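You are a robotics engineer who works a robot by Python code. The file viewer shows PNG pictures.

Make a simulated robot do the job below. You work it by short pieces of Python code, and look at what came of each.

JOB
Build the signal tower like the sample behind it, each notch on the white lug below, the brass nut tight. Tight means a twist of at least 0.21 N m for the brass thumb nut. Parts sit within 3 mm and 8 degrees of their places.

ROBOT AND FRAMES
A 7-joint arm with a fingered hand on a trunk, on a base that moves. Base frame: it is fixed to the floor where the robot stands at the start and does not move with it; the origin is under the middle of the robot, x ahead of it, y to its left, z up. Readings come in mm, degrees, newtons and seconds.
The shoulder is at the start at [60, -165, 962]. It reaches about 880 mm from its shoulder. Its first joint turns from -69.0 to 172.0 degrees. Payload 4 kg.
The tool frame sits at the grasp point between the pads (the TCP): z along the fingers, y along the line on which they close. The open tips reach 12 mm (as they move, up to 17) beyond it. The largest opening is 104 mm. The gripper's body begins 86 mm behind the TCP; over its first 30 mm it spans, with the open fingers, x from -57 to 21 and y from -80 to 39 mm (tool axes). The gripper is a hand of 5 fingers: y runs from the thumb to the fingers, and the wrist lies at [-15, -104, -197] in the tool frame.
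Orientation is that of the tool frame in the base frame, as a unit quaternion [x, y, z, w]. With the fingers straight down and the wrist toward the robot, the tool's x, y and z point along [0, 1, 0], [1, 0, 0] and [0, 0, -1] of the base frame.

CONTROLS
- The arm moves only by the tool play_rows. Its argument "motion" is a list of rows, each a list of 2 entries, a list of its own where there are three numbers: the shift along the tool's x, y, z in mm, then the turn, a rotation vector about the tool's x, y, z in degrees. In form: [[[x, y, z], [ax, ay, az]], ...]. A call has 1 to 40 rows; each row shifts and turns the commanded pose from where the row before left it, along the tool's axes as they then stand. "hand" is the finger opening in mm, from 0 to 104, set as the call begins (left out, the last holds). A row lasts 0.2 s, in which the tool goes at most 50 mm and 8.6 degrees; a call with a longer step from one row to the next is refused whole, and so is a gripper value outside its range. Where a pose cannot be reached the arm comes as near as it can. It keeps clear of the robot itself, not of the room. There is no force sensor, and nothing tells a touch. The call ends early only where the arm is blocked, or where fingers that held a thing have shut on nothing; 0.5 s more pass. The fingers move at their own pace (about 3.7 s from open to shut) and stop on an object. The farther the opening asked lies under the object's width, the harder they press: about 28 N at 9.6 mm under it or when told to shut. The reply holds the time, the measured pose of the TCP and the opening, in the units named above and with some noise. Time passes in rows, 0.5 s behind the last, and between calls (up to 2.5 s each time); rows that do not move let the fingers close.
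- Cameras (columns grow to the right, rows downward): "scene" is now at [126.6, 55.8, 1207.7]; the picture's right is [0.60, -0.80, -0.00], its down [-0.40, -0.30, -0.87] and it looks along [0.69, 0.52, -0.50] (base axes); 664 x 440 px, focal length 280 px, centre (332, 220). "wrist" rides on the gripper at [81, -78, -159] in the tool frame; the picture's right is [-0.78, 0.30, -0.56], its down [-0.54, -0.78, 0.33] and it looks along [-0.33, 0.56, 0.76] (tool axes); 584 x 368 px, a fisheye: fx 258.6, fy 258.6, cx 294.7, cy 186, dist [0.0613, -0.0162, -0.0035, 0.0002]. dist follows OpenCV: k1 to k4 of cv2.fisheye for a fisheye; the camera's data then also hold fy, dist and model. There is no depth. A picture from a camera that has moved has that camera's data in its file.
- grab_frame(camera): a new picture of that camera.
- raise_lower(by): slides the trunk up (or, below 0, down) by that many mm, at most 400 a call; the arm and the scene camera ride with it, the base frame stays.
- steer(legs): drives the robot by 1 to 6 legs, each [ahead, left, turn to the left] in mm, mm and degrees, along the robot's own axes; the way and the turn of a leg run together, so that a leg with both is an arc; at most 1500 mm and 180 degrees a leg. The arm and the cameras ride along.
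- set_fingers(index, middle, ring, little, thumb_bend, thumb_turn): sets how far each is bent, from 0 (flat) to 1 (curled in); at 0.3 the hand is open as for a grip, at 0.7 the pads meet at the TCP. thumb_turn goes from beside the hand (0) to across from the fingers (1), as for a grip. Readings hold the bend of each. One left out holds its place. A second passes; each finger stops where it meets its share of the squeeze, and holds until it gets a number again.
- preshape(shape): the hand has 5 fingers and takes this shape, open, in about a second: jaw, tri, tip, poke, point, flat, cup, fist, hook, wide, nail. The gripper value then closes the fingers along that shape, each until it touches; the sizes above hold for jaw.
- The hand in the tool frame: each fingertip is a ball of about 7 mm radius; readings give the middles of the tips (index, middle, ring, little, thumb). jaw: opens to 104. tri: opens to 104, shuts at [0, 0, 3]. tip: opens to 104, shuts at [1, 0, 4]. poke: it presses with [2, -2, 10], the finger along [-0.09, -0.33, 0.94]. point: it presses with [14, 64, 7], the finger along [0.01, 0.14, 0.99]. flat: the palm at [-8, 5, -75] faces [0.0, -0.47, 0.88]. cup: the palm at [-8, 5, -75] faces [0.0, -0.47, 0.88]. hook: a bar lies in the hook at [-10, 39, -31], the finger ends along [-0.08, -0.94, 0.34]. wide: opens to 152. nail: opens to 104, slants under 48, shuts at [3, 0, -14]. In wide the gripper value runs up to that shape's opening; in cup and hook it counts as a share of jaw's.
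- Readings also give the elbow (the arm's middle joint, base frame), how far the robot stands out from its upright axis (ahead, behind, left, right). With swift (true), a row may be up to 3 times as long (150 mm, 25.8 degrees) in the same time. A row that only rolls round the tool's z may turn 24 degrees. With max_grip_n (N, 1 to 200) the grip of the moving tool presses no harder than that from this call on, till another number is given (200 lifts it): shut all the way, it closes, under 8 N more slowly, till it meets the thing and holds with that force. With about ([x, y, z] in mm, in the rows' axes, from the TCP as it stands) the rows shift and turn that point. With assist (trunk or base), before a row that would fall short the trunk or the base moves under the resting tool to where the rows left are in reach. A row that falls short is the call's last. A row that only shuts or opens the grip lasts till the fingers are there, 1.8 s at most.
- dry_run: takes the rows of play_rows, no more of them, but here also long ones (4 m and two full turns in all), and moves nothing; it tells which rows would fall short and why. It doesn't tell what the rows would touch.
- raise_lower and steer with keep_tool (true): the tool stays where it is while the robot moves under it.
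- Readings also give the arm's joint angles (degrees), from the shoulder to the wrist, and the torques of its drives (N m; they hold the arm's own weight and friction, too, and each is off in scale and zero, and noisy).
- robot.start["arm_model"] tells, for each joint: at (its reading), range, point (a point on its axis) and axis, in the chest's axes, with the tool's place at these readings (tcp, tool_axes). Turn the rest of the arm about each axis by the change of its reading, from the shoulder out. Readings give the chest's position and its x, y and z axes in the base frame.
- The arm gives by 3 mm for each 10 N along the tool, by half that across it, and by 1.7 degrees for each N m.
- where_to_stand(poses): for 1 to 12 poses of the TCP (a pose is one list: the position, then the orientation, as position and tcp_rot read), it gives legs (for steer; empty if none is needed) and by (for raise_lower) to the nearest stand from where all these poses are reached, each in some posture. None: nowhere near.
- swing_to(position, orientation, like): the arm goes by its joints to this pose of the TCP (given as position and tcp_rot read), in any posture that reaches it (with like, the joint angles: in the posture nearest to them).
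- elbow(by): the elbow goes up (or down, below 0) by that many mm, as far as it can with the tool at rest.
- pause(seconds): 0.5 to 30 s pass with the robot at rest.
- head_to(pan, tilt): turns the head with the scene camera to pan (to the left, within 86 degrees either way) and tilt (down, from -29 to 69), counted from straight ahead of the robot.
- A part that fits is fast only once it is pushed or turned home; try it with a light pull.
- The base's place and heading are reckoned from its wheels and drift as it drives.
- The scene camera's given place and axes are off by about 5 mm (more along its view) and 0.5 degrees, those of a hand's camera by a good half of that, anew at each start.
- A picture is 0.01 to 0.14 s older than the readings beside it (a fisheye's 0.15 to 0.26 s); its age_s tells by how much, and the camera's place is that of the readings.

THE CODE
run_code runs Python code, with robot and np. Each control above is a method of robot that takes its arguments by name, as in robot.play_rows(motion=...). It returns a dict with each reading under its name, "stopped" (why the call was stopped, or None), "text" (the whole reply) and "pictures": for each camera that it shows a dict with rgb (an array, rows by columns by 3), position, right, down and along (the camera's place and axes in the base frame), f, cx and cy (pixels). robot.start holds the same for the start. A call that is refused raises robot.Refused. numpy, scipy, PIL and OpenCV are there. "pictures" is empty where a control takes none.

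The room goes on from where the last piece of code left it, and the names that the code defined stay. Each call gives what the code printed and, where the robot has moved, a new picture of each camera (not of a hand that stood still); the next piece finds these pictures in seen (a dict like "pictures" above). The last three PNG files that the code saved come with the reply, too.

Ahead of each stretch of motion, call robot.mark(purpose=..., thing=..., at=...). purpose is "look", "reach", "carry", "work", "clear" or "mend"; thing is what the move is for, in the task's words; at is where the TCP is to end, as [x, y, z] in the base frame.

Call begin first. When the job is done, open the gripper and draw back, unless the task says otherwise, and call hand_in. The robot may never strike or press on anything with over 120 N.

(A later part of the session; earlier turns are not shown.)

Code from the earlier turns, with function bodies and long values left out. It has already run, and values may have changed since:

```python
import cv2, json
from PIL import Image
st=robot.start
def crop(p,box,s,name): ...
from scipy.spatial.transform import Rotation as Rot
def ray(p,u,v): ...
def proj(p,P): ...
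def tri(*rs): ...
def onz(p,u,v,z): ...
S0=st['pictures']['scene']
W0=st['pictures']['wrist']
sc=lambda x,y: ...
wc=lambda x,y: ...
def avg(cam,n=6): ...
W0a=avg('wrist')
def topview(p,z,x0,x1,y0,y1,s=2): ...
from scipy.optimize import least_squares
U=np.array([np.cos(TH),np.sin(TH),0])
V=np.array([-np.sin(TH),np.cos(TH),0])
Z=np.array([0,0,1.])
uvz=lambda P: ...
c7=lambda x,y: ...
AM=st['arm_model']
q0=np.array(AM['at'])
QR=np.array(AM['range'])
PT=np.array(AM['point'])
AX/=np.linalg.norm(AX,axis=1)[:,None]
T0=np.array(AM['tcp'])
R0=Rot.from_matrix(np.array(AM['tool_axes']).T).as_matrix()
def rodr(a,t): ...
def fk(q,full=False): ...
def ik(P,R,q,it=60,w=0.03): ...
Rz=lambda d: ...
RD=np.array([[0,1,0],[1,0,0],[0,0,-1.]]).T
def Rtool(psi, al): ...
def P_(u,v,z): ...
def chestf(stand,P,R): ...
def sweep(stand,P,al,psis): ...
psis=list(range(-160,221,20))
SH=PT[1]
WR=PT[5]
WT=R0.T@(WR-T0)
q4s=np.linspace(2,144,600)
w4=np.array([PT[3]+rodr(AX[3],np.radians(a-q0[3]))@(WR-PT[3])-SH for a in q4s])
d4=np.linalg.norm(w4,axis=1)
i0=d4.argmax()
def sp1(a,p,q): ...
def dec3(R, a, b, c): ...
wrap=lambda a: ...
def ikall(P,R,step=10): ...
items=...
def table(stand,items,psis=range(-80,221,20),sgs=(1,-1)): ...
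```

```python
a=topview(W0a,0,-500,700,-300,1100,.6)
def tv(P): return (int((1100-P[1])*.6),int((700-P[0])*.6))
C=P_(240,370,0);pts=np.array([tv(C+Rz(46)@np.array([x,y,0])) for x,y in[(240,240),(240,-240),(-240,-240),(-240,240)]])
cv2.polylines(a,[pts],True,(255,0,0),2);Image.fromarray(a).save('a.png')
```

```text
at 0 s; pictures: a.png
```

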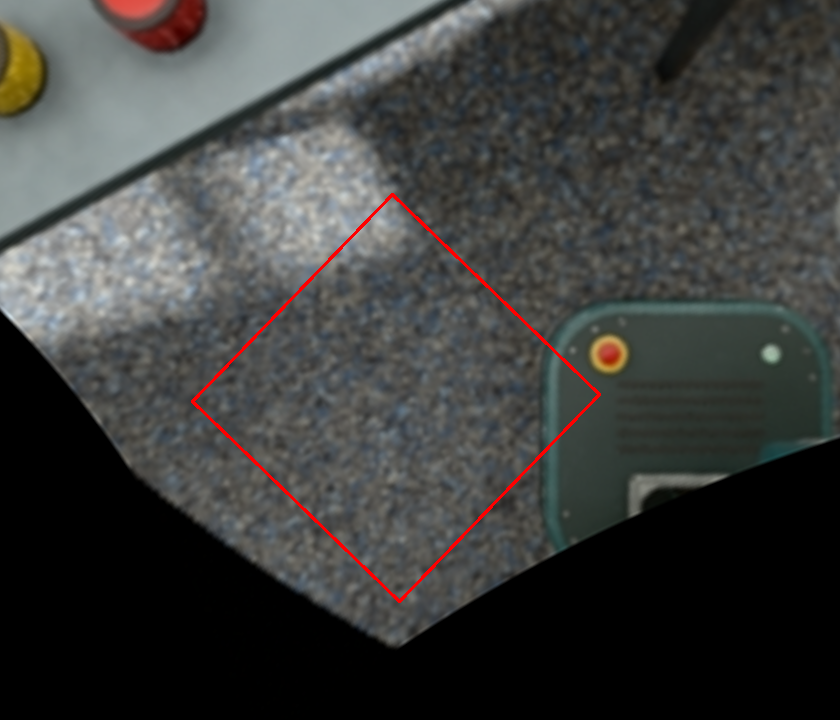

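```python
robot.mark(purpose='reach',thing='blue lamp module',at=[466,373,830])
r=robot.steer(legs=[[208,398,46]]);print(r['text'])
S1=avg('scene');W1=avg('wrist')
crop(W1,(0,0,584,368),2,'a.png')
```

```text
time: 3.0
position: [92.2, 734.0, 1140.3]
tcp_rot: [0.369, 0.93, -0.002, -0.001]
width: 103.7
shape: jaw
bend: [0.3, 0.3, 0.3, 0.3, 0.3, 0.97]
fingertips: [[5.9, 58.3, 2.7], [-10.5, 59.0, 3.5], [-27.6, 58.7, 0.2], [-42.9, 56.7, -19.7], [0.0, -58.6, 2.9]]
joint angles: [143.4, -3.6, -63.6, 86.8, -73.3, 115.2, -82.0]
joint torques: [7.62, 5.99, 4.33, -4.62, -0.7, 0.11, 0.01]
elbow: [307.4, 524.8, 1241.4]
trunk travel left (down, up): [-457.0, 453.0]
robot x, y, heading: [41.5, 425.2, 46.8]
stands out: [335.0, 240.0, 240.0, 240.0]
chest position: [44.3, 425.4, 962.5]
chest axes: [[0.6847, 0.7288, -0.0015], [-0.7288, 0.6847, 0.0002], [0.0012, 0.0009, 1.0]]
head pan, tilt: [36.9, 29.7]
at 3 s; pictures: scene, wrist, a.png
```

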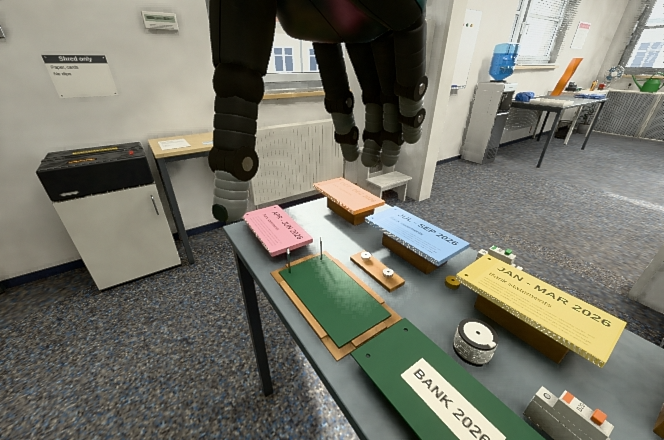

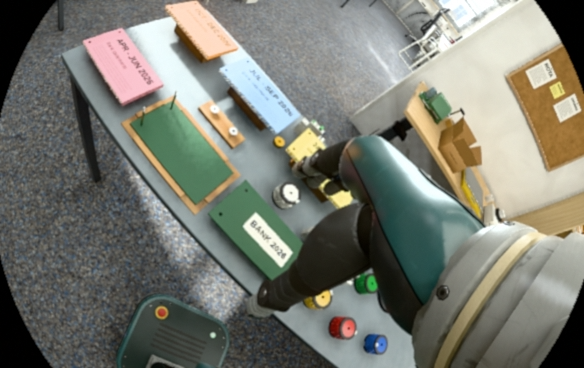

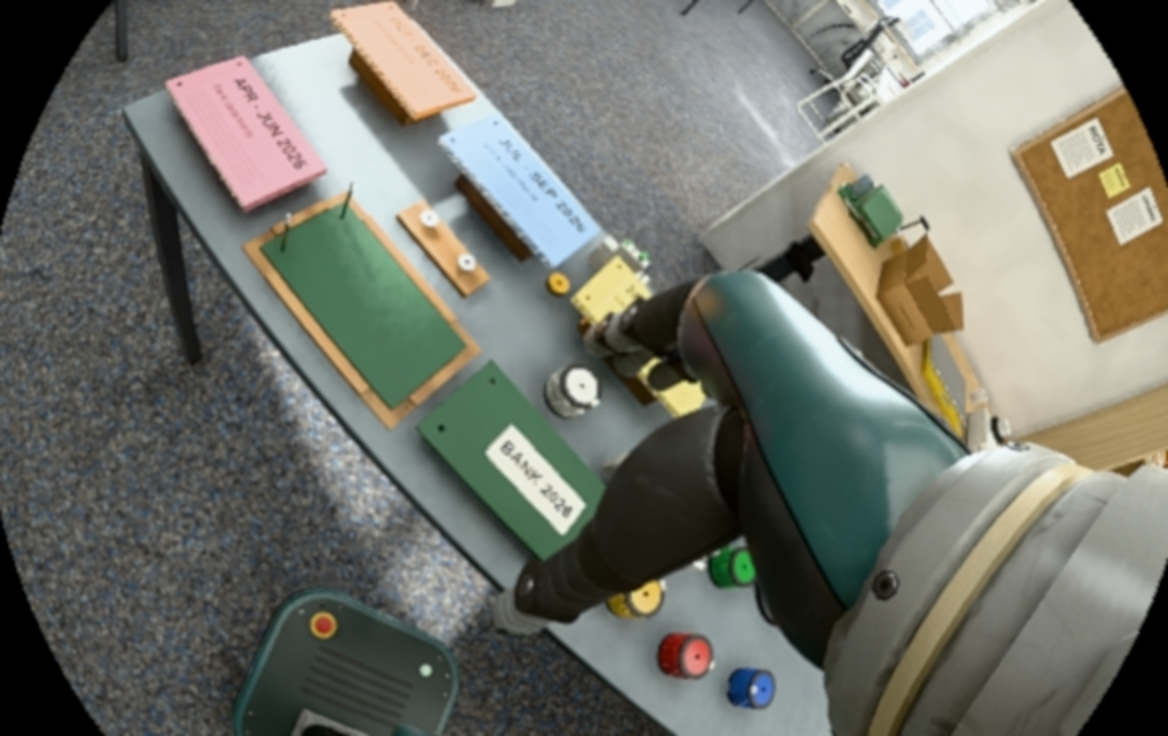

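```python
crop(S1,(420,235,520,375),7,'a.png')
crop(W1,(255,110,335,220),9,'b.png')
crop(W1,(295,265,405,365),9,'c.png')
```

```text
at 3 s; pictures: a.png, b.png, c.png
```

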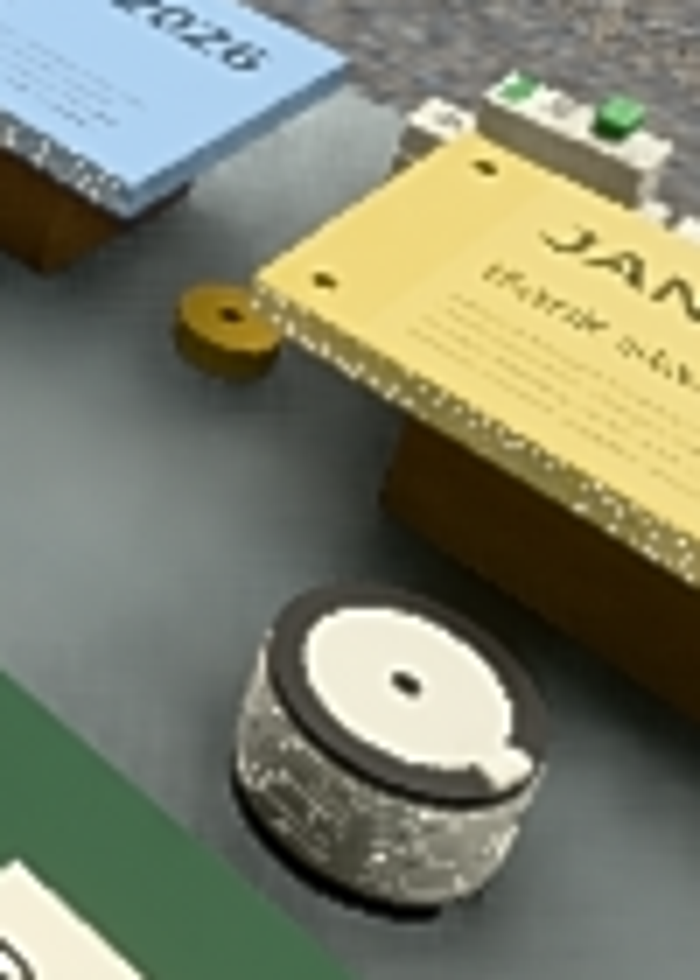

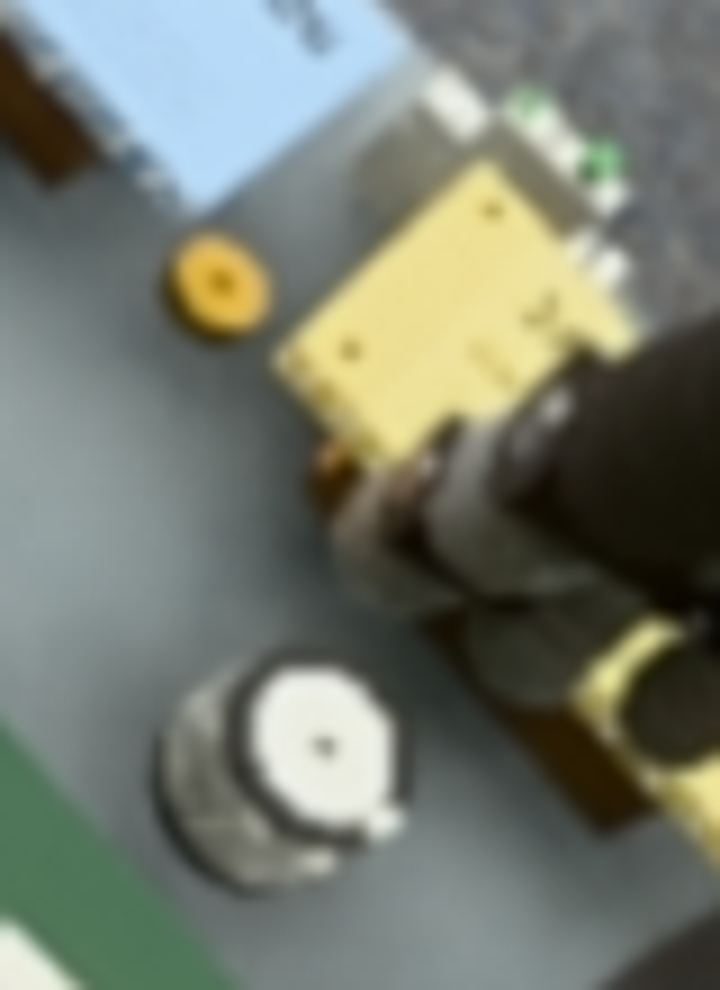

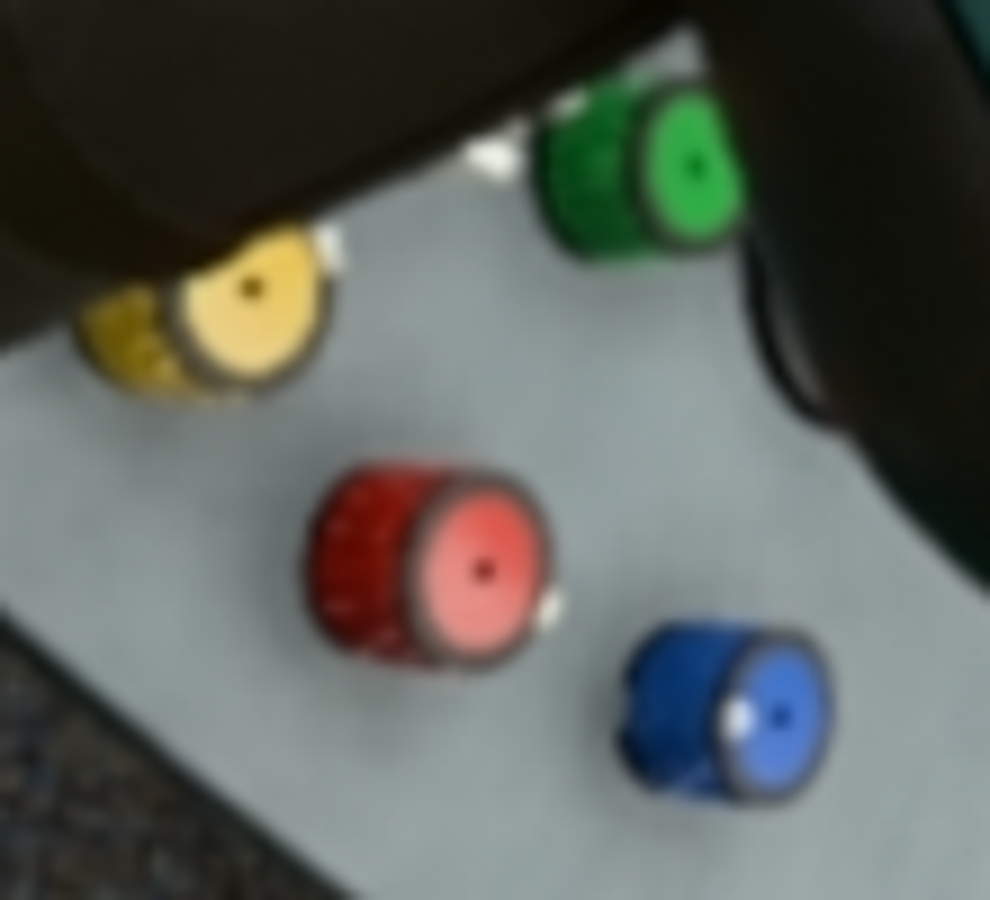

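```python
def cc(box,s): return lambda x,y:(box[0]+x/s-.5,box[1]+y/s-.5)
s1=cc((420,235),7);w1=cc((255,110),9);w1b=cc((295,265),9)
for k,(a,b,c) in {'nut':((230,314),(222,283),(148,120)),'ycorner':((252,276),(274,357),(68,55)),'yhole':((324,279),(350,349),(118,46)),'yhole2':((486,167),(492,209),None),'bcorner':((133,192),(200,205),None),'white':((406,683),(324,746),(180,209)),'boxfoot':((47,275),(55,190),None)}.items():
    P,e=tri(ray(S1,*s1(*a)),ray(W1,*w1(*b)));print(k,uvz(P),e,end=' | ')
    if c: P,e=tri(ray(S1,*s1(*a)),ray(W1,*w1(*b)),ray(S0,*c7(*c)));print(uvz(P),e,end='')
    print()
for k,b in {'blue':(782,716),'red':(485,570),'yellow':(252,288),'green':(696,165)}.items():
    P,e=tri(ray(S0,*sc(*pts[k][0])),ray(W0,*wc(*pts[k][1])),ray(W1,*w1b(*b))) if isinstance(pts,dict) else (onz(W1,*w1b(*b),845),0)
    print(k,P,uvz(P),e)
```

```text
nut [801.8 676.  804.8] [3.0, 3.0] | [790.4 672.2 820. ] [4.0, 6.5, 6.2]
ycorner [748.9 649.2 862. ] [6.1, 6.1] | [740.5 646.2 874.7] [4.5, 9.8, 7.2]
yhole [769.6 638.7 860.5] [3.1, 3.1] | [757.4 636.1 874.3] [4.5, 5.7, 4.4]
yhole2 [853.7 641.8 858.5] [3.5, 3.5] | 
bcorner [764.9 693.8 856.2] [2.6, 2.6] | 
white [701.8 564.7 826.6] [2.6, 2.6] | [688.6 564.3 844.7] [5.1, 5.5, 4.2]
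boxfoot [787.7 728.8 790.1] [2.3, 2.3] | 
blue [458. 378. 845.] [582.3 116.7 845. ] 0
red [368.  480.6 845. ] [551.4 249.7 845. ] 0
yellow [326.  582.1 845. ] [562.4 358.9 845. ] 0
green [493.7 544.  845. ] [692.2 246.1 845. ] 0
at 3 s; pictures: none, as the robot has not moved
```

```python
robot.mark(purpose='reach',thing='blue lamp module',at=[458,378,830])
r=robot.raise_lower(by=235);print(r['text'])
S2=avg('scene');W2=avg('wrist')
u,v=proj(S2,P_(795,674,815))[0];bs=(int(u)-40,int(v)-50,int(u)+80,int(v)+90);crop(S2,bs,7,'a.png')
u,v=proj(W2,P_(795,674,815))[0];bw=(int(u)-30,int(v)-30,int(u)+40,int(v)+60);crop(W2,bw,10,'b.png');print(bs,bw)
```

```text
time: 6.4
position: [92.2, 735.8, 1376.1]
tcp_rot: [0.369, 0.93, -0.002, -0.001]
width: 103.7
shape: jaw
bend: [0.3, 0.3, 0.3, 0.3, 0.3, 0.97]
fingertips: [[5.9, 58.3, 2.7], [-10.5, 59.0, 3.5], [-27.6, 58.7, 0.2], [-42.9, 56.7, -19.7], [0.0, -58.6, 2.9]]
joint angles: [143.3, -3.6, -63.5, 86.8, -73.4, 115.2, -82.0]
joint torques: [8.26, 6.14, 4.67, -4.94, -0.7, 0.21, -0.04]
elbow: [310.0, 523.6, 1473.6]
trunk travel left (down, up): [-692.0, 218.0]
robot x, y, heading: [41.4, 425.6, 46.8]
stands out: [335.0, 240.0, 240.0, 240.0]
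chest position: [44.1, 426.6, 1196.1]
chest axes: [[0.6846, 0.729, -0.0014], [-0.729, 0.6846, 0.0004], [0.0012, 0.0008, 1.0]]
head pan, tilt: [36.9, 29.7]
(391, 300, 511, 440) (215, 144, 285, 234)
at 6 s; pictures: scene, wrist, a.png, b.png
```

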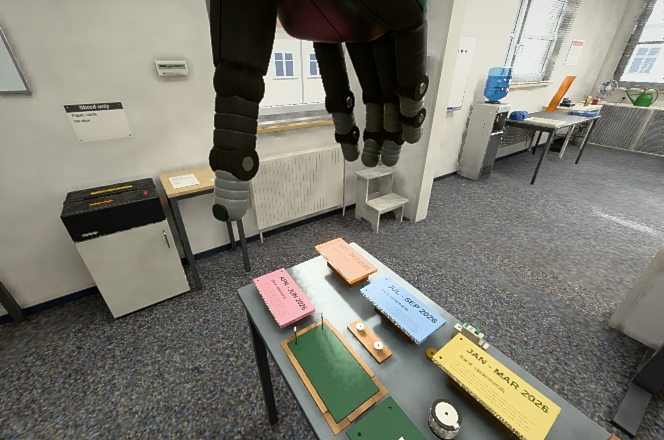

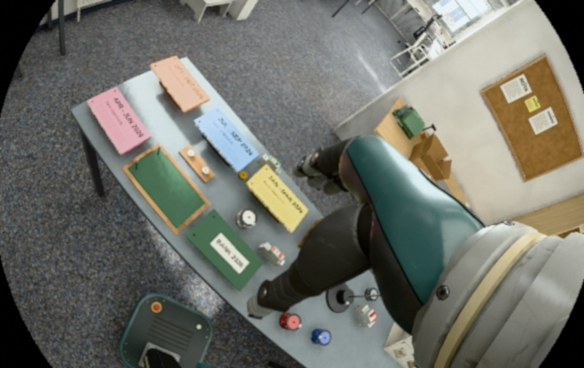

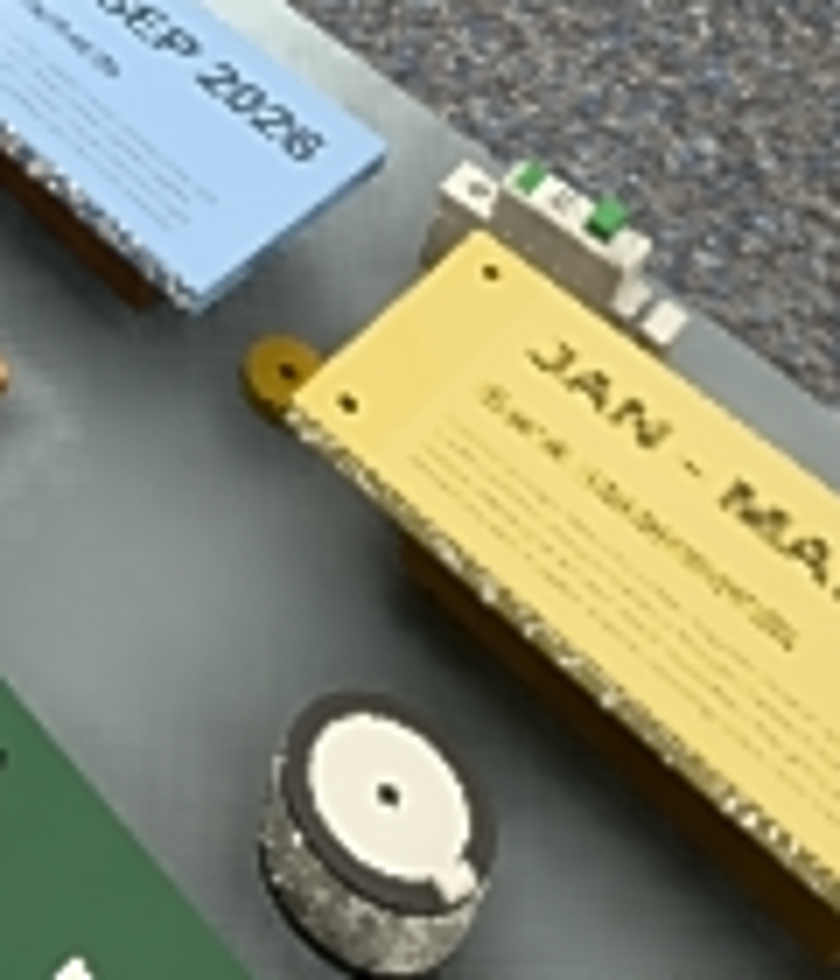

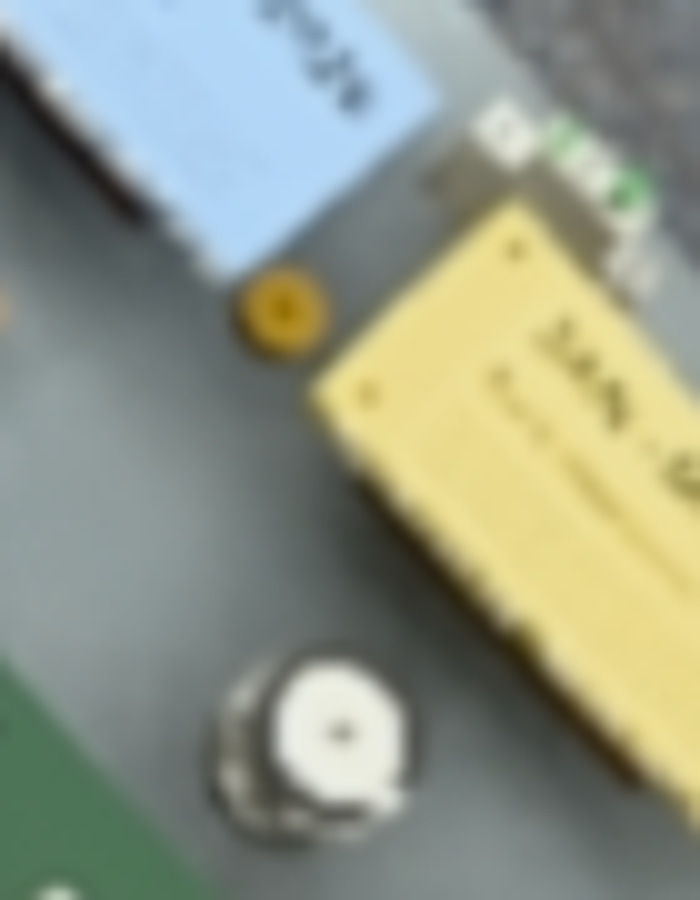

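```python
s2=cc(bs,7);w2=cc(bw,10)
OBS=[]  # (name, picture, uv)
def ob(n,p,uv): OBS.append((n,p,np.array(uv,float)))
for k,(a,b,c,d) in {'nut':((230,314),(222,283),(287,372),(285,310)),'ycorner':((252,276),(274,357),(289,402),(307,386)),'yhole':((324,279),(350,349),(347,403),(368,394)),'yhole2':((486,167),(492,209),(491,272),(517,248)),'bcorner':((133,192),(200,208),(200,297),(226,280)),'bcorner2':((349,61),(412,50),(387,150),(442,102)),'ycorner2':((478,131),(486,157),(481,229),(515,200)),'white':((406,683),(324,746),(388,795),(341,733))}.items():
    ob(k,S1,s1(*a));ob(k,W1,w1(*b));ob(k,S2,s2(*c));ob(k,W2,w2(*d))
    print(k,uvz(tri(ray(S1,*s1(*a)),ray(S2,*s2(*c)))[0]),uvz(tri(ray(W1,*w1(*b)),ray(W2,*w2(*d)))[0]))
def az(p,c,l,z,h=4):
    d=onz(p,*l,z+h)-onz(p,*c,z);return round(np.degrees(np.arctan2(d[1],d[0])),1),round(np.hypot(d[0],d[1]),1)
print('blue',az(W1,w1b(782,716),w1b(735,720),843),az(W0,wc(657,485),wc(613,493),843),az(S0,sc(757,653),sc(711,656),843))
print('red',az(W1,w1b(485,570),w1b(549,608),843),az(W0,wc(381,493),wc(429,491),843),az(S0,sc(483,664),sc(529,659),843))
print('yel',az(W1,w1b(252,288),w1b(327,245),843),az(W0,wc(180,443),wc(213,406),843),az(S0,sc(294,628),sc(335,601),843))
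print('base',az(W0,wc(695,224),wc(695,254),857),az(S0,sc(803,465),sc(801,478),857))
def qof(R): return Rot.from_matrix(R).as_quat().tolist()
def pose(r): return np.array(r['position'],float),Rot.from_quat(r['tcp_rot']).as_matrix()
def chest(r): return np.array(r['chest position']),Rot.from_matrix(np.array(r['chest axes']).T).as_matrix()
def sols(r,P,R):
    c,Rc=chest(r);return ikall(Rc.T@(P-c),Rc.T@R)
Pp=P_(575,112,950);Rp=Rtool(28.2+15,35)
for x in sols(r,Pp,Rp):
    if x[1]>=40:print(round(x[0]),x[1],x[2].round(),x[3].round())
crop(W2,(315,275,395,335),10,'a.png')
```

```text
nut [786.6 667.4 821.5] [788.4 677.  814.8]
ycorner [737.5 640.3 878.7] [756.9 652.5 845.1]
yhole [753.2 630.2 877.3] [756.4 640.1 869.5]
yhole2 [834.5 633.5 875.2] [836.2 643.5 869.1]
bcorner [749.1 683.8 872.1] [738.9 692.8 878.6]
bcorner2 [847.6 683.8 877. ] [847.1 693.9 874.9]
ycorner2 [846.  644.1 876.7] [847.2 655.8 870.5]
white [684.7 558.6 847.9] [688.2 568.6 840. ]
blue (np.float64(148.8), np.float64(27.1)) (np.float64(147.0), np.float64(24.3)) (np.float64(145.0), np.float64(23.9))
red (np.float64(-54.8), np.float64(23.3)) (np.float64(-55.9), np.float64(23.6)) (np.float64(-55.5), np.float64(24.3))
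yel (np.float64(3.2), np.float64(23.6)) (np.float64(-2.4), np.float64(23.1)) (np.float64(-2.0), np.float64(24.3))
base (np.float64(-144.3), np.float64(28.4)) (np.float64(-143.8), np.float64(24.1))
14 40 [ 38. 130. -91. 130.  13.  25. 101.] [ -69. -437.  160.]
14 50 [ 52. 131. -96. 130. -11.  25. 123.] [-106. -435.  126.]
14 60 [  65.  132. -102.  130.  -32.   29.  143.] [-137. -430.   86.]
14 60 [  65.  132. -102.  130.  148.  -29.  -37.] [-137. -430.   86.]
13 70 [  78.  134. -106.  130.  -47.   35.  156.] [-161. -422.   42.]
13 70 [  78.  134. -106.  130.  133.  -35.  -24.] [-161. -422.   42.]
7 80 [  89.  137. -110.  130.  -58.   42.  165.] [-177. -410.   -5.]
10 80 [  89.  137. -110.  130.  122.  -42.  -15.] [-177. -410.   -5.]
1 90 [ 100.  140. -112.  130.  -66.   50.  171.] [-185. -397.  -53.]
7 90 [ 100.  140. -112.  130.  114.  -50.   -9.] [-185. -397.  -53.]
3 100 [ 111.  144. -114.  130.  108.  -59.   -4.] [-184. -381. -101.]
7 110 [-59.  33.  65. 130. 103. -68.  -2.] [-175. -364. -148.]
14 120 [-50.  29.  65. 130.  99. -77.   0.] [-157. -346. -191.]
14 130 [-41.  25.  66. 130.  95. -86.   1.] [-132. -327. -231.]
14 140 [-32.  22.  67. 130.  91. -96.   2.] [ -99. -309. -265.]
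10 150 [ -24.   19.   69.  130.   88. -105.    2.] [ -61. -291. -293.]
1 160 [ -15.   16.   71.  130.   84. -114.    1.] [ -18. -274. -313.]
at 6 s; pictures: a.png
```

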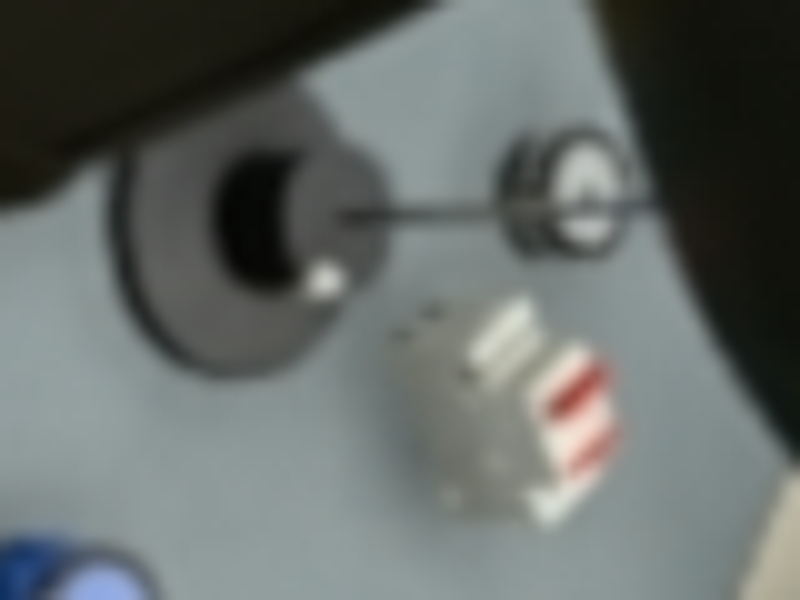

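```python
def rng(r,P,R):
    s=[x for x in sols(r,P,R) if x[2][1]<82 and x[0]>5]
    o=''
    for sg in(1,-1):
        a=[x[1]//10 for x in s if x[2][5]*sg>0]
        o+=('+' if sg>0 else ' -')+''.join('#' if i in a else '.' for i in range(0,19))
    return o
print(' '*16+'0  3  6  9  12 15 18')
for k,P,al,ps in [('bluepre',Pp,35,(0,20,40)),('blue',P_(585,112,828),35,(0,20,40)),('towhi',P_(748,115,1080),35,(0,20,40,60,80,100)),('towlo',P_(748,115,885),35,(0,20,40,60,80,100,120)),('yel',P_(564,355,828),35,(120,140,160,180,200)),('yelhi',P_(564,355,1000),35,(40,80,120,160)),('red',P_(553,246,828),35,(100,120,140,160)),('cap',P_(872,-21,820),0,range(-80,101,30)),('nuttop',P_(748,115,1050),0,range(-120,181,30))]:
    for p in ps: print('%-8s%5d '%(k,p),rng(r,P,Rtool(p+28.2,al)))
c,Rc=chest(r);qa=np.array(r['joint angles'])
for qb in ([-45,27,65,130,97,-81,0],):
    for t in np.linspace(0,1,11):
        p,R,ps,_=fk(qa+(np.array(qb)-qa)*t,True);print(uvz(c+Rc@p).round(),uvz(c+Rc@ps[5]).round(),uvz(c+Rc@ps[3]).round())
```

```text
0  3  6  9  12 15 18
bluepre     0  +................... -............#####..
bluepre    20  +................... -...........#####...
bluepre    40  +#..........###..... -#..........####....
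blue        0  +#...............##. -#.........########.
blue       20  +##........#######.. -##........#######..
blue       40  +###......#######... -###......#######...
towhi       0  +#..........######.. -#..........######..
towhi      20  +#............###... -#..........#####...
towhi      40  +##................. -##.........####....
towhi      60  +...........###..... -...........###.....
towhi      80  +........###........ -........###........
towhi     100  +.......#........... -.......#...........
towlo       0  +...#.....#####..... -...#.....##########
towlo      20  +.........#.......#. -.........#########.
towlo      40  +.........########.. -.........########..
towlo      60  +......#########.... -......#########....
towlo      80  +......#######...... -......#######......
towlo     100  +.....######........ -.....######........
towlo     120  +.....####.......... -.....####..........
yel       120  +......########..... -......########.....
yel       140  +.....########...... -.....########......
yel       160  +.....#######....... -.....#######.......
yel       180  +.....######........ -.....######........
yel       200  +.....#####......... -.....#####.........
yelhi      40  +................... -...................
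yelhi      80  +........#.......... -........########...
yelhi     120  +......#######...... -......#######......
yelhi     160  +.....######........ -.....######........
red       100  +......########..... -......########.....
red       120  +......#######...... -......#######......
red       140  +......######....... -......######.......
red       160  +......#####........ -......#####........
cap       -80  +......######.....## -......#############
cap       -50  +......######....... -......#############
cap       -20  +........#######.... -........###########
cap        10  +.............###### -........###########
cap        40  +......############# -......#############
cap        70  +....############### -......#############
cap       100  +................... -...................
nuttop   -120  +................... -...................
nuttop    -90  +................... -...................
nuttop    -60  +................... -...................
nuttop    -30  +...........#....... -...........#.......
nuttop      0  +#..........####.... -#..........####....
nuttop     30  +#.................. -#..........#####...
nuttop     60  +##.........####.... -##.........####....
nuttop     90  +#..........###..... -#..........###.....
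nuttop    120  +.........###....... -.........###.......
nuttop    150  +........#.......... -........#..........
nuttop    180  +................... -...................
[ 426.  604. 1376.] [ 333.  556. 1573.] [ 521.  317. 1473.]
[ 343.  608. 1381.] [ 422.  524. 1573.] [ 601.  322. 1399.]
[ 326.  557. 1481.] [ 527.  482. 1546.] [ 656.  318. 1303.]
[ 435.  478. 1584.] [ 630.  431. 1485.] [ 678.  303. 1195.]
[ 626.  392. 1597.] [ 710.  368. 1391.] [ 666.  275. 1088.]
[ 807.  311. 1497.] [ 752.  294. 1281.] [622. 237. 993.]
[ 907.  241. 1328.] [ 747.  211. 1175.] [550. 189. 923.]
[ 911.  185. 1156.] [ 703.  128. 1096.] [462. 137. 885.]
[ 837.  145. 1028.] [ 635.   53. 1057.] [368.  84. 883.]
[717. 123. 960.] [ 564.   -5. 1062.] [280.  34. 917.]
[579. 112. 949.] [ 508.  -37. 1099.] [211.  -9. 982.]
at 6 s; pictures: none, as the robot has not moved
```

```python
Pp=P_(575,40,1090);Rp=Rtool(28.2+12,35)
s=[x for x in sols(r,Pp,Rp) if x[2][1]<82 and x[2][5]<0 and x[1]>90]
for x in s:print(round(x[0]),x[1],x[2].round())
b=max(s,key=lambda x:x[0]-abs(x[1]-130)*.01)
robot.mark(purpose='reach',thing='blue lamp module',at=[458,378,830])
try:
    r=robot.swing_to(position=Pp.tolist(),orientation=qof(Rp),like=b[2].tolist());print(r['text'])
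    r=robot.head_to(pan=-42,tilt=50)
except robot.Refused as e: print('refused',e)
```

```text
4 120 [-62.  41.  94. 121. 119. -85.   7.]
15 130 [-51.  42.  92. 121. 114. -93.  11.]
14 140 [ -40.   42.   90.  121.  110. -101.   15.]
5 150 [ -28.   42.   88.  121.  107. -110.   18.]
time: 15.6
position: [487.5, 307.4, 1090.7]
tcp_rot: [0.399, 0.865, 0.127, -0.275]
width: 103.8
shape: jaw
bend: [0.3, 0.3, 0.3, 0.3, 0.3, 0.97]
fingertips: [[5.9, 58.3, 2.7], [-10.5, 59.0, 3.5], [-27.6, 58.7, 0.2], [-42.9, 56.7, -19.7], [0.0, -58.6, 2.9]]
joint angles: [-56.7, 41.6, 93.3, 122.1, 116.8, -88.7, 9.6]
joint torques: [-3.67, 7.87, 5.92, 1.32, 0.54, 0.86, -0.01]
elbow: [241.4, 46.3, 1064.4]
trunk travel left (down, up): [-692.0, 218.0]
robot x, y, heading: [41.4, 425.6, 46.8]
stands out: [291.0, 240.0, 240.0, 577.0]
chest position: [46.8, 422.2, 1196.5]
chest axes: [[0.6846, 0.729, 0.0005], [-0.7289, 0.6846, 0.0038], [0.0024, -0.003, 1.0]]
head pan, tilt: [36.9, 29.7]
at 18 s; pictures: scene, wrist
```

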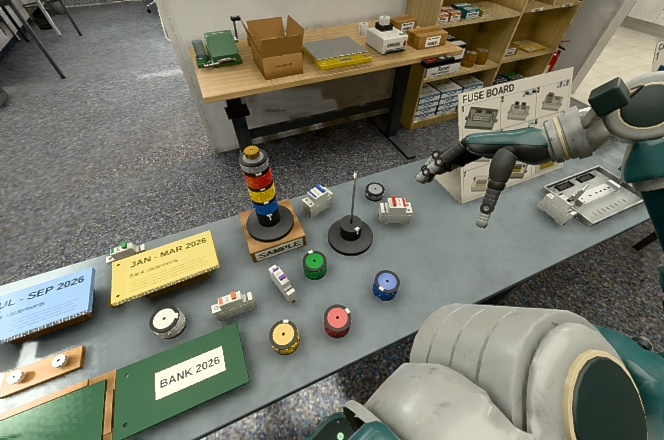

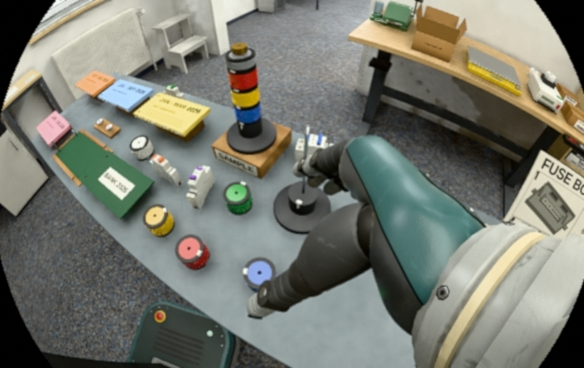

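```python
W3j=avg('wrist')
r=robot.preshape(shape='tri');print(r['text'])
S3=avg('scene',10);W3=avg('wrist',10)
crop(S3,(225,135,425,365),5,'a.png')
crop(W3,(130,30,350,300),4.5,'b.png')
crop(S3,(340,165,420,235),12,'c.png')
fs=[robot.grab_frame(camera='wrist') for i in range(6)]
print(fs[0].keys())
for f in fs: print(f['pictures']['wrist']['position'],f['pictures']['wrist']['along'].tolist())
print(r['position'])
```

```text
time: 18.4
position: [487.4, 307.3, 1090.7]
tcp_rot: [0.399, 0.865, 0.127, -0.275]
width: 101.8
shape: tri
bend: [0.31, 0.3, 0.94, 0.93, 0.3, 0.97]
fingertips: [[8.0, 58.2, 3.4], [-8.7, 58.9, 4.9], [-24.8, -7.3, -53.1], [-36.5, -9.7, -56.0], [0.0, -58.6, 2.9]]
joint angles: [-56.7, 41.6, 93.3, 122.1, 116.8, -88.6, 9.7]
joint torques: [-3.42, 7.36, 5.77, 0.66, 0.55, 0.77, -0.01]
elbow: [241.4, 46.3, 1064.4]
trunk travel left (down, up): [-692.0, 218.0]
robot x, y, heading: [41.4, 425.6, 46.8]
stands out: [291.0, 240.0, 240.0, 577.0]
chest position: [46.8, 422.1, 1196.5]
chest axes: [[0.6846, 0.7289, 0.0006], [-0.7289, 0.6846, 0.0039], [0.0024, -0.0031, 1.0]]
head pan, tilt: [-42.1, 50.0]
dict_keys(['stopped', 'text', 'taken', 'pictures'])
[ 445.7  237.1 1266.8] [0.3171, 0.4871, -0.8138]
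[ 445.7  237.1 1266.8] [0.3171, 0.4871, -0.8138]
[ 445.7  237.1 1266.8] [0.3171, 0.4871, -0.8138]
[ 445.7  237.1 1266.8] [0.3171, 0.4871, -0.8138]
[ 445.7  237.1 1266.8] [0.3171, 0.4871, -0.8138]
[ 445.7  237.1 1266.8] [0.3171, 0.4871, -0.8138]
[487.4, 307.3, 1090.7]
at 18 s; pictures: scene, wrist, a.png, b.png, c.png
```

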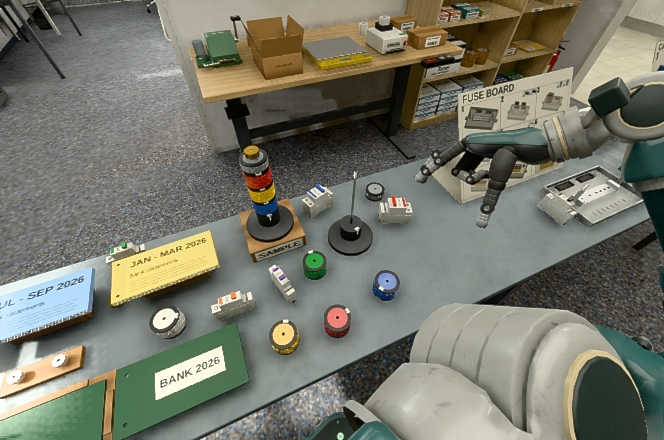

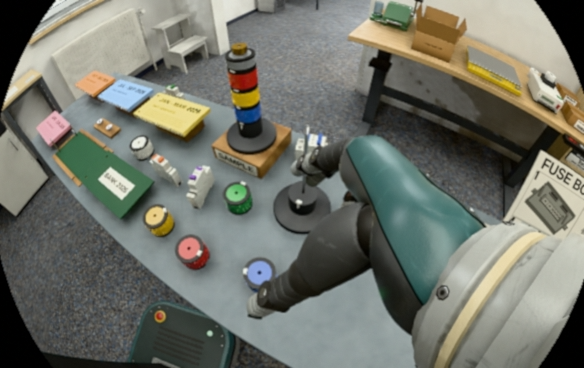

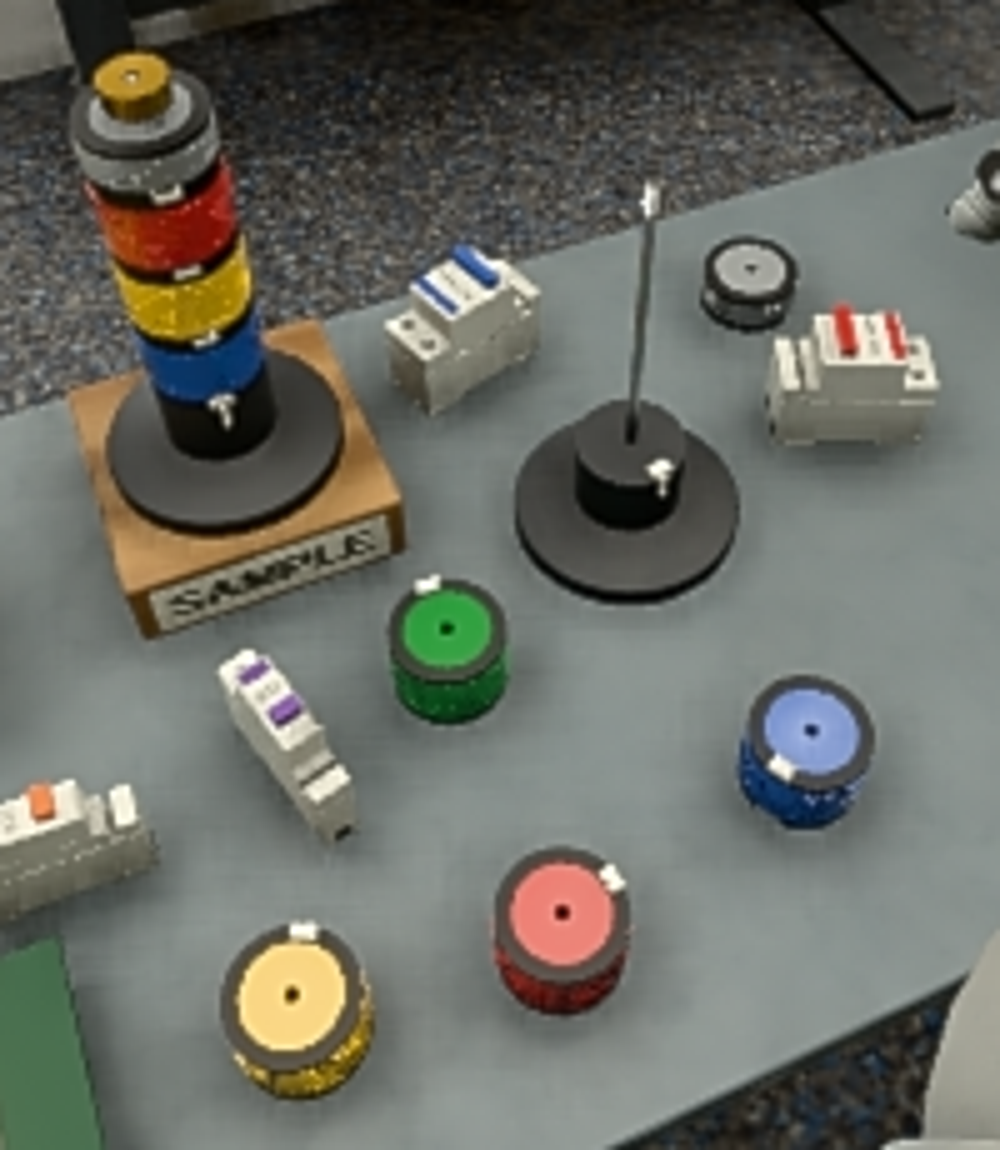

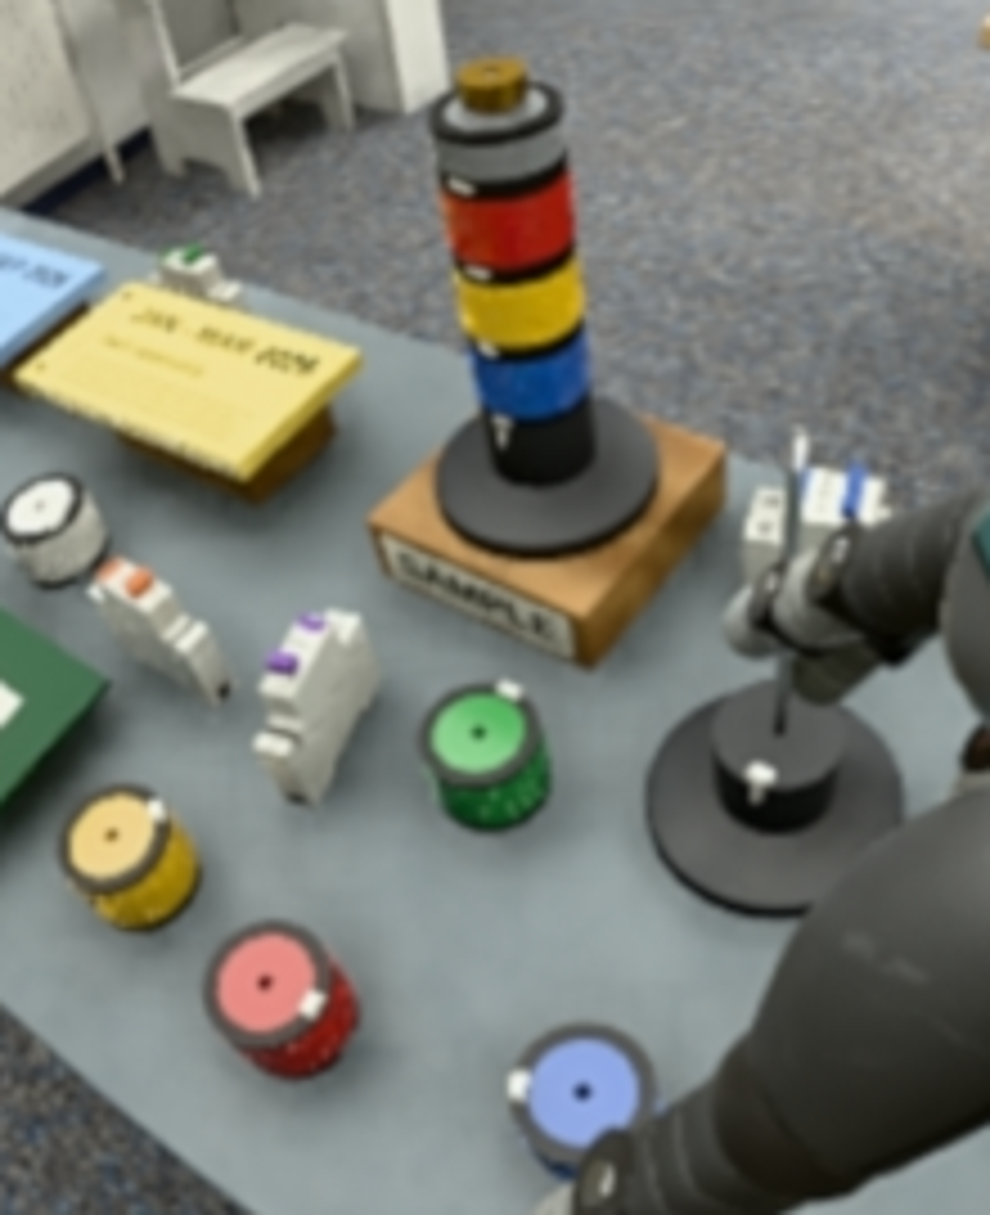

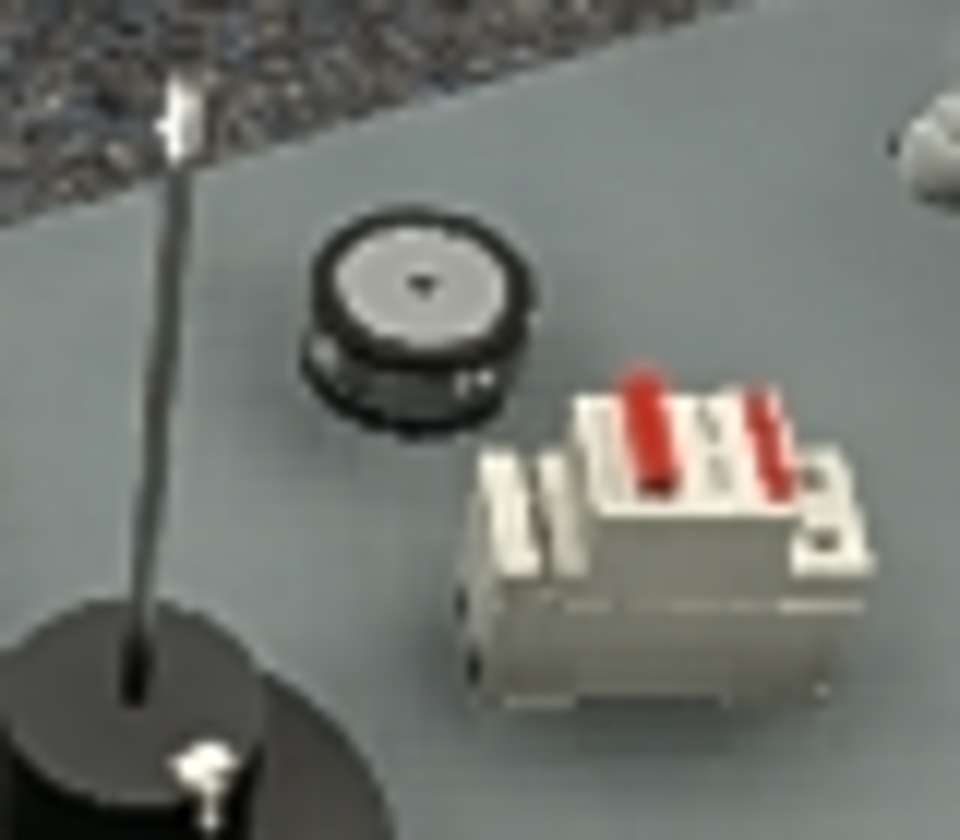

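```python
from scipy.ndimage import map_coordinates, gaussian_filter1d
def Rcam(p): return Rot.from_matrix(np.c_[p['right'],p['down'],p['along']]).as_matrix()
def isw(p): return p.get('model')=='fisheye'
CAL={'w':np.zeros(6),'s':np.zeros(6)}
def cal(p,c=None):
    c=(c or CAL)['w' if isw(p) else 's']
    if 'R0' not in p: p['R0']=Rcam(p)
    R=p['R0'];q=dict(p);q['position']=p['position']+R@c[:3];R=R@Rot.from_rotvec(np.radians(c[3:])).as_matrix()
    q['right'],q['down'],q['along']=R.T;return q
def dirs(p,uv):
    uv=np.atleast_2d(np.array(uv,float))
    if isw(p):
        x=(uv[:,0]-p['cx'])/p['f'];y=(uv[:,1]-p['cy'])/p['fy'];td=np.hypot(x,y);th=td.copy();k=p['dist']
        for i in range(12): th=td/(1+k[0]*th**2+k[1]*th**4+k[2]*th**6+k[3]*th**8)
        d=np.c_[np.sin(th)*x/td,np.sin(th)*y/td,np.cos(th)]
    else:
        d=np.c_[(uv[:,0]-p['cx'])/p['f'],(uv[:,1]-p['cy'])/p['f'],np.ones(len(uv))];d/=np.linalg.norm(d,axis=1)[:,None]
    return d@np.array([p['right'],p['down'],p['along']])
def basis(n):
    a=np.array([1.,0,0])-n*n[0];a/=np.linalg.norm(a);return a,np.cross(n,a)
def circ(C,rad,n=Z,ang=None):
    a,b=basis(n);t=np.radians(np.arange(0,360,6) if ang is None else np.atleast_1d(ang));return C+rad*(np.outer(np.cos(t),a)+np.outer(np.sin(t),b))
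def gray(p): return p['rgb'].astype(float)@[.3,.5,.2]
def edges(p,C,rad,sign=-1,span=4,n=Z,ang=None,thr=6):
    q=cal(p);g=gray(p);a,b=basis(n);out=[]
    rr=np.arange(-span,span+.01,.2)+rad
    for t in np.radians(np.arange(0,360,6) if ang is None else ang):
        P=C+np.outer(rr,np.cos(t)*a+np.sin(t)*b);uv=proj(q,P);st_=np.linalg.norm(uv[1]-uv[0])
        f=map_coordinates(g,uv[:,::-1].T,order=1);d=sign*gaussian_filter1d(f,.55/st_,order=1,mode='nearest')/st_;i=d.argmax()
        if 0<i<len(rr)-1 and d[i]>thr:
            o=.5*(d[i-1]-d[i+1])/(d[i-1]-2*d[i]+d[i+1]);out.append(uv[i]+o*(uv[i+1]-uv[i]))
    return np.array(out)
def cres(q,uv,C,rad,n=Z):
    d=dirs(q,uv);o=q['position'];t=((C-o)@n)/(d@n);X=o+d*t[:,None]-C;rr=np.linalg.norm(X,axis=1);e=X/rr[:,None]
    m=np.cross(np.cross(n,e),d);m/=np.linalg.norm(m,axis=1)[:,None]
    return (rr-rad)*np.abs((m*e).sum(1))/t*q['f']
def findc(p,C,rad,sign=-1,spans=(5,3,2),ang=None,thr=6,tol=.45):
    C=np.array(C,float);q=cal(p)
    for sp in spans:
        E=edges(p,C,rad,sign,sp,ang=ang,thr=thr)
        s=least_squares(lambda x:cres(q,E,np.r_[x[:2],C[2]],x[2]),np.r_[C[:2],rad],loss='cauchy',f_scale=.25);C[:2]=s.x[:2];rad=s.x[2]
    k=np.abs(s.fun)<tol;return E[k],C,rad,s.fun[k].std()
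def show(p,cen,half,s,name,P=(),E=()):
    q=cal(p);u,v=proj(q,cen)[0] if len(cen)==3 else cen;hx,hy=(half,half) if np.isscalar(half) else half;box=(int(u)-hx,int(v)-hy,int(u)+hx,int(v)+hy)
    im=np.array(Image.fromarray(p['rgb']).crop(box).resize((int(2*hx*s),int(2*hy*s)),Image.BICUBIC))
    for X in P:
        for a in proj(q,X): cv2.circle(im,(int((a[0]+.5-box[0])*s),int((a[1]+.5-box[1])*s)),1,(255,0,255),-1)
    for X in E:
        for a in X: cv2.circle(im,(int((a[0]+.5-box[0])*s),int((a[1]+.5-box[1])*s)),1,(0,255,0),-1)
    if name: Image.fromarray(im).save(name)
    return cc(box,s) if name else im
s3=cc((225,135),5);w3=cc((130,30),4.5)
CE=[]
init=[('blue',S3,s3(811,731)),('red',S3,s3(562,912)),('yellow',S3,s3(292,994)),('green',S3,s3(447,628)),('cap',S3,s3(751,268)),('white',S3,(164.5,319)),
('blue',W3,w3(583,1091)),('red',W3,w3(265,983)),('yellow',W3,w3(112,835)),('green',W3,w3(479,733)),('white',W3,w3(40,507)),
('white',S1,s1(406,683)),('white',W1,w1(324,746)),('white',S2,s2(388,795)),('white',W2,w2(341,733)),('blue',W1,w1b(782,716)),('red',W1,w1b(485,570)),('yellow',W1,w1b(252,300))]
ims=[]
for k,p,uv in init:
    E,C,rad,sd=findc(p,onz(p,*uv,828 if k=='cap' else 843),20.5);print(k,isw(p),uvz(C),round(rad,2),len(E),round(sd,2));CE.append((k,p,E));ims.append(show(p,C,20,5,None,E=[E]))
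Image.fromarray(np.vstack([np.hstack(ims[i:i+6]) for i in(0,6,12)])).save('a.png')
for rr_,p in [(st,W0),(r,W3)]:
    P,R=pose(rr_);print(R.T@(p['position']-P))
```

```text
blue False [584.6 105.  843. ] 20.83 55 0.11
red False [553.9 240.8 843. ] 20.86 56 0.11
yellow False [566.6 351.9 843. ] 21.04 57 0.13
green False [699.2 235.  843. ] 20.86 56 0.13
cap False [869. -24. 828.] 21.16 60 0.06
white False [694.  566.9 843. ] 21.23 56 0.1
blue True [586.4 108.7 843. ] 20.66 51 0.1
red True [555.1 243.1 843. ] 20.9 56 0.09
yellow True [566.8 353.6 843. ] 21.1 56 0.06
green True [698.  238.6 843. ] 20.7 55 0.07
white True [690.5 565.9 843. ] 21.22 60 0.04
white False [689.3 559.3 843. ] 20.9 57 0.12
white True [686. 569. 843.] 20.89 58 0.07
white False [687.4 560.  843. ] 20.98 58 0.1
white True [686.4 569.3 843. ] 21.01 59 0.05
blue True [581.4 116.8 843. ] 20.65 54 0.05
red True [550.9 249.1 843. ] 20.42 60 0.07
yellow True [562.4 356.7 843. ] 19.78 47 0.11
[  82.9  -78.1 -158.3]
[  80.2  -77.2 -159. ]
at 18 s; pictures: a.png
```

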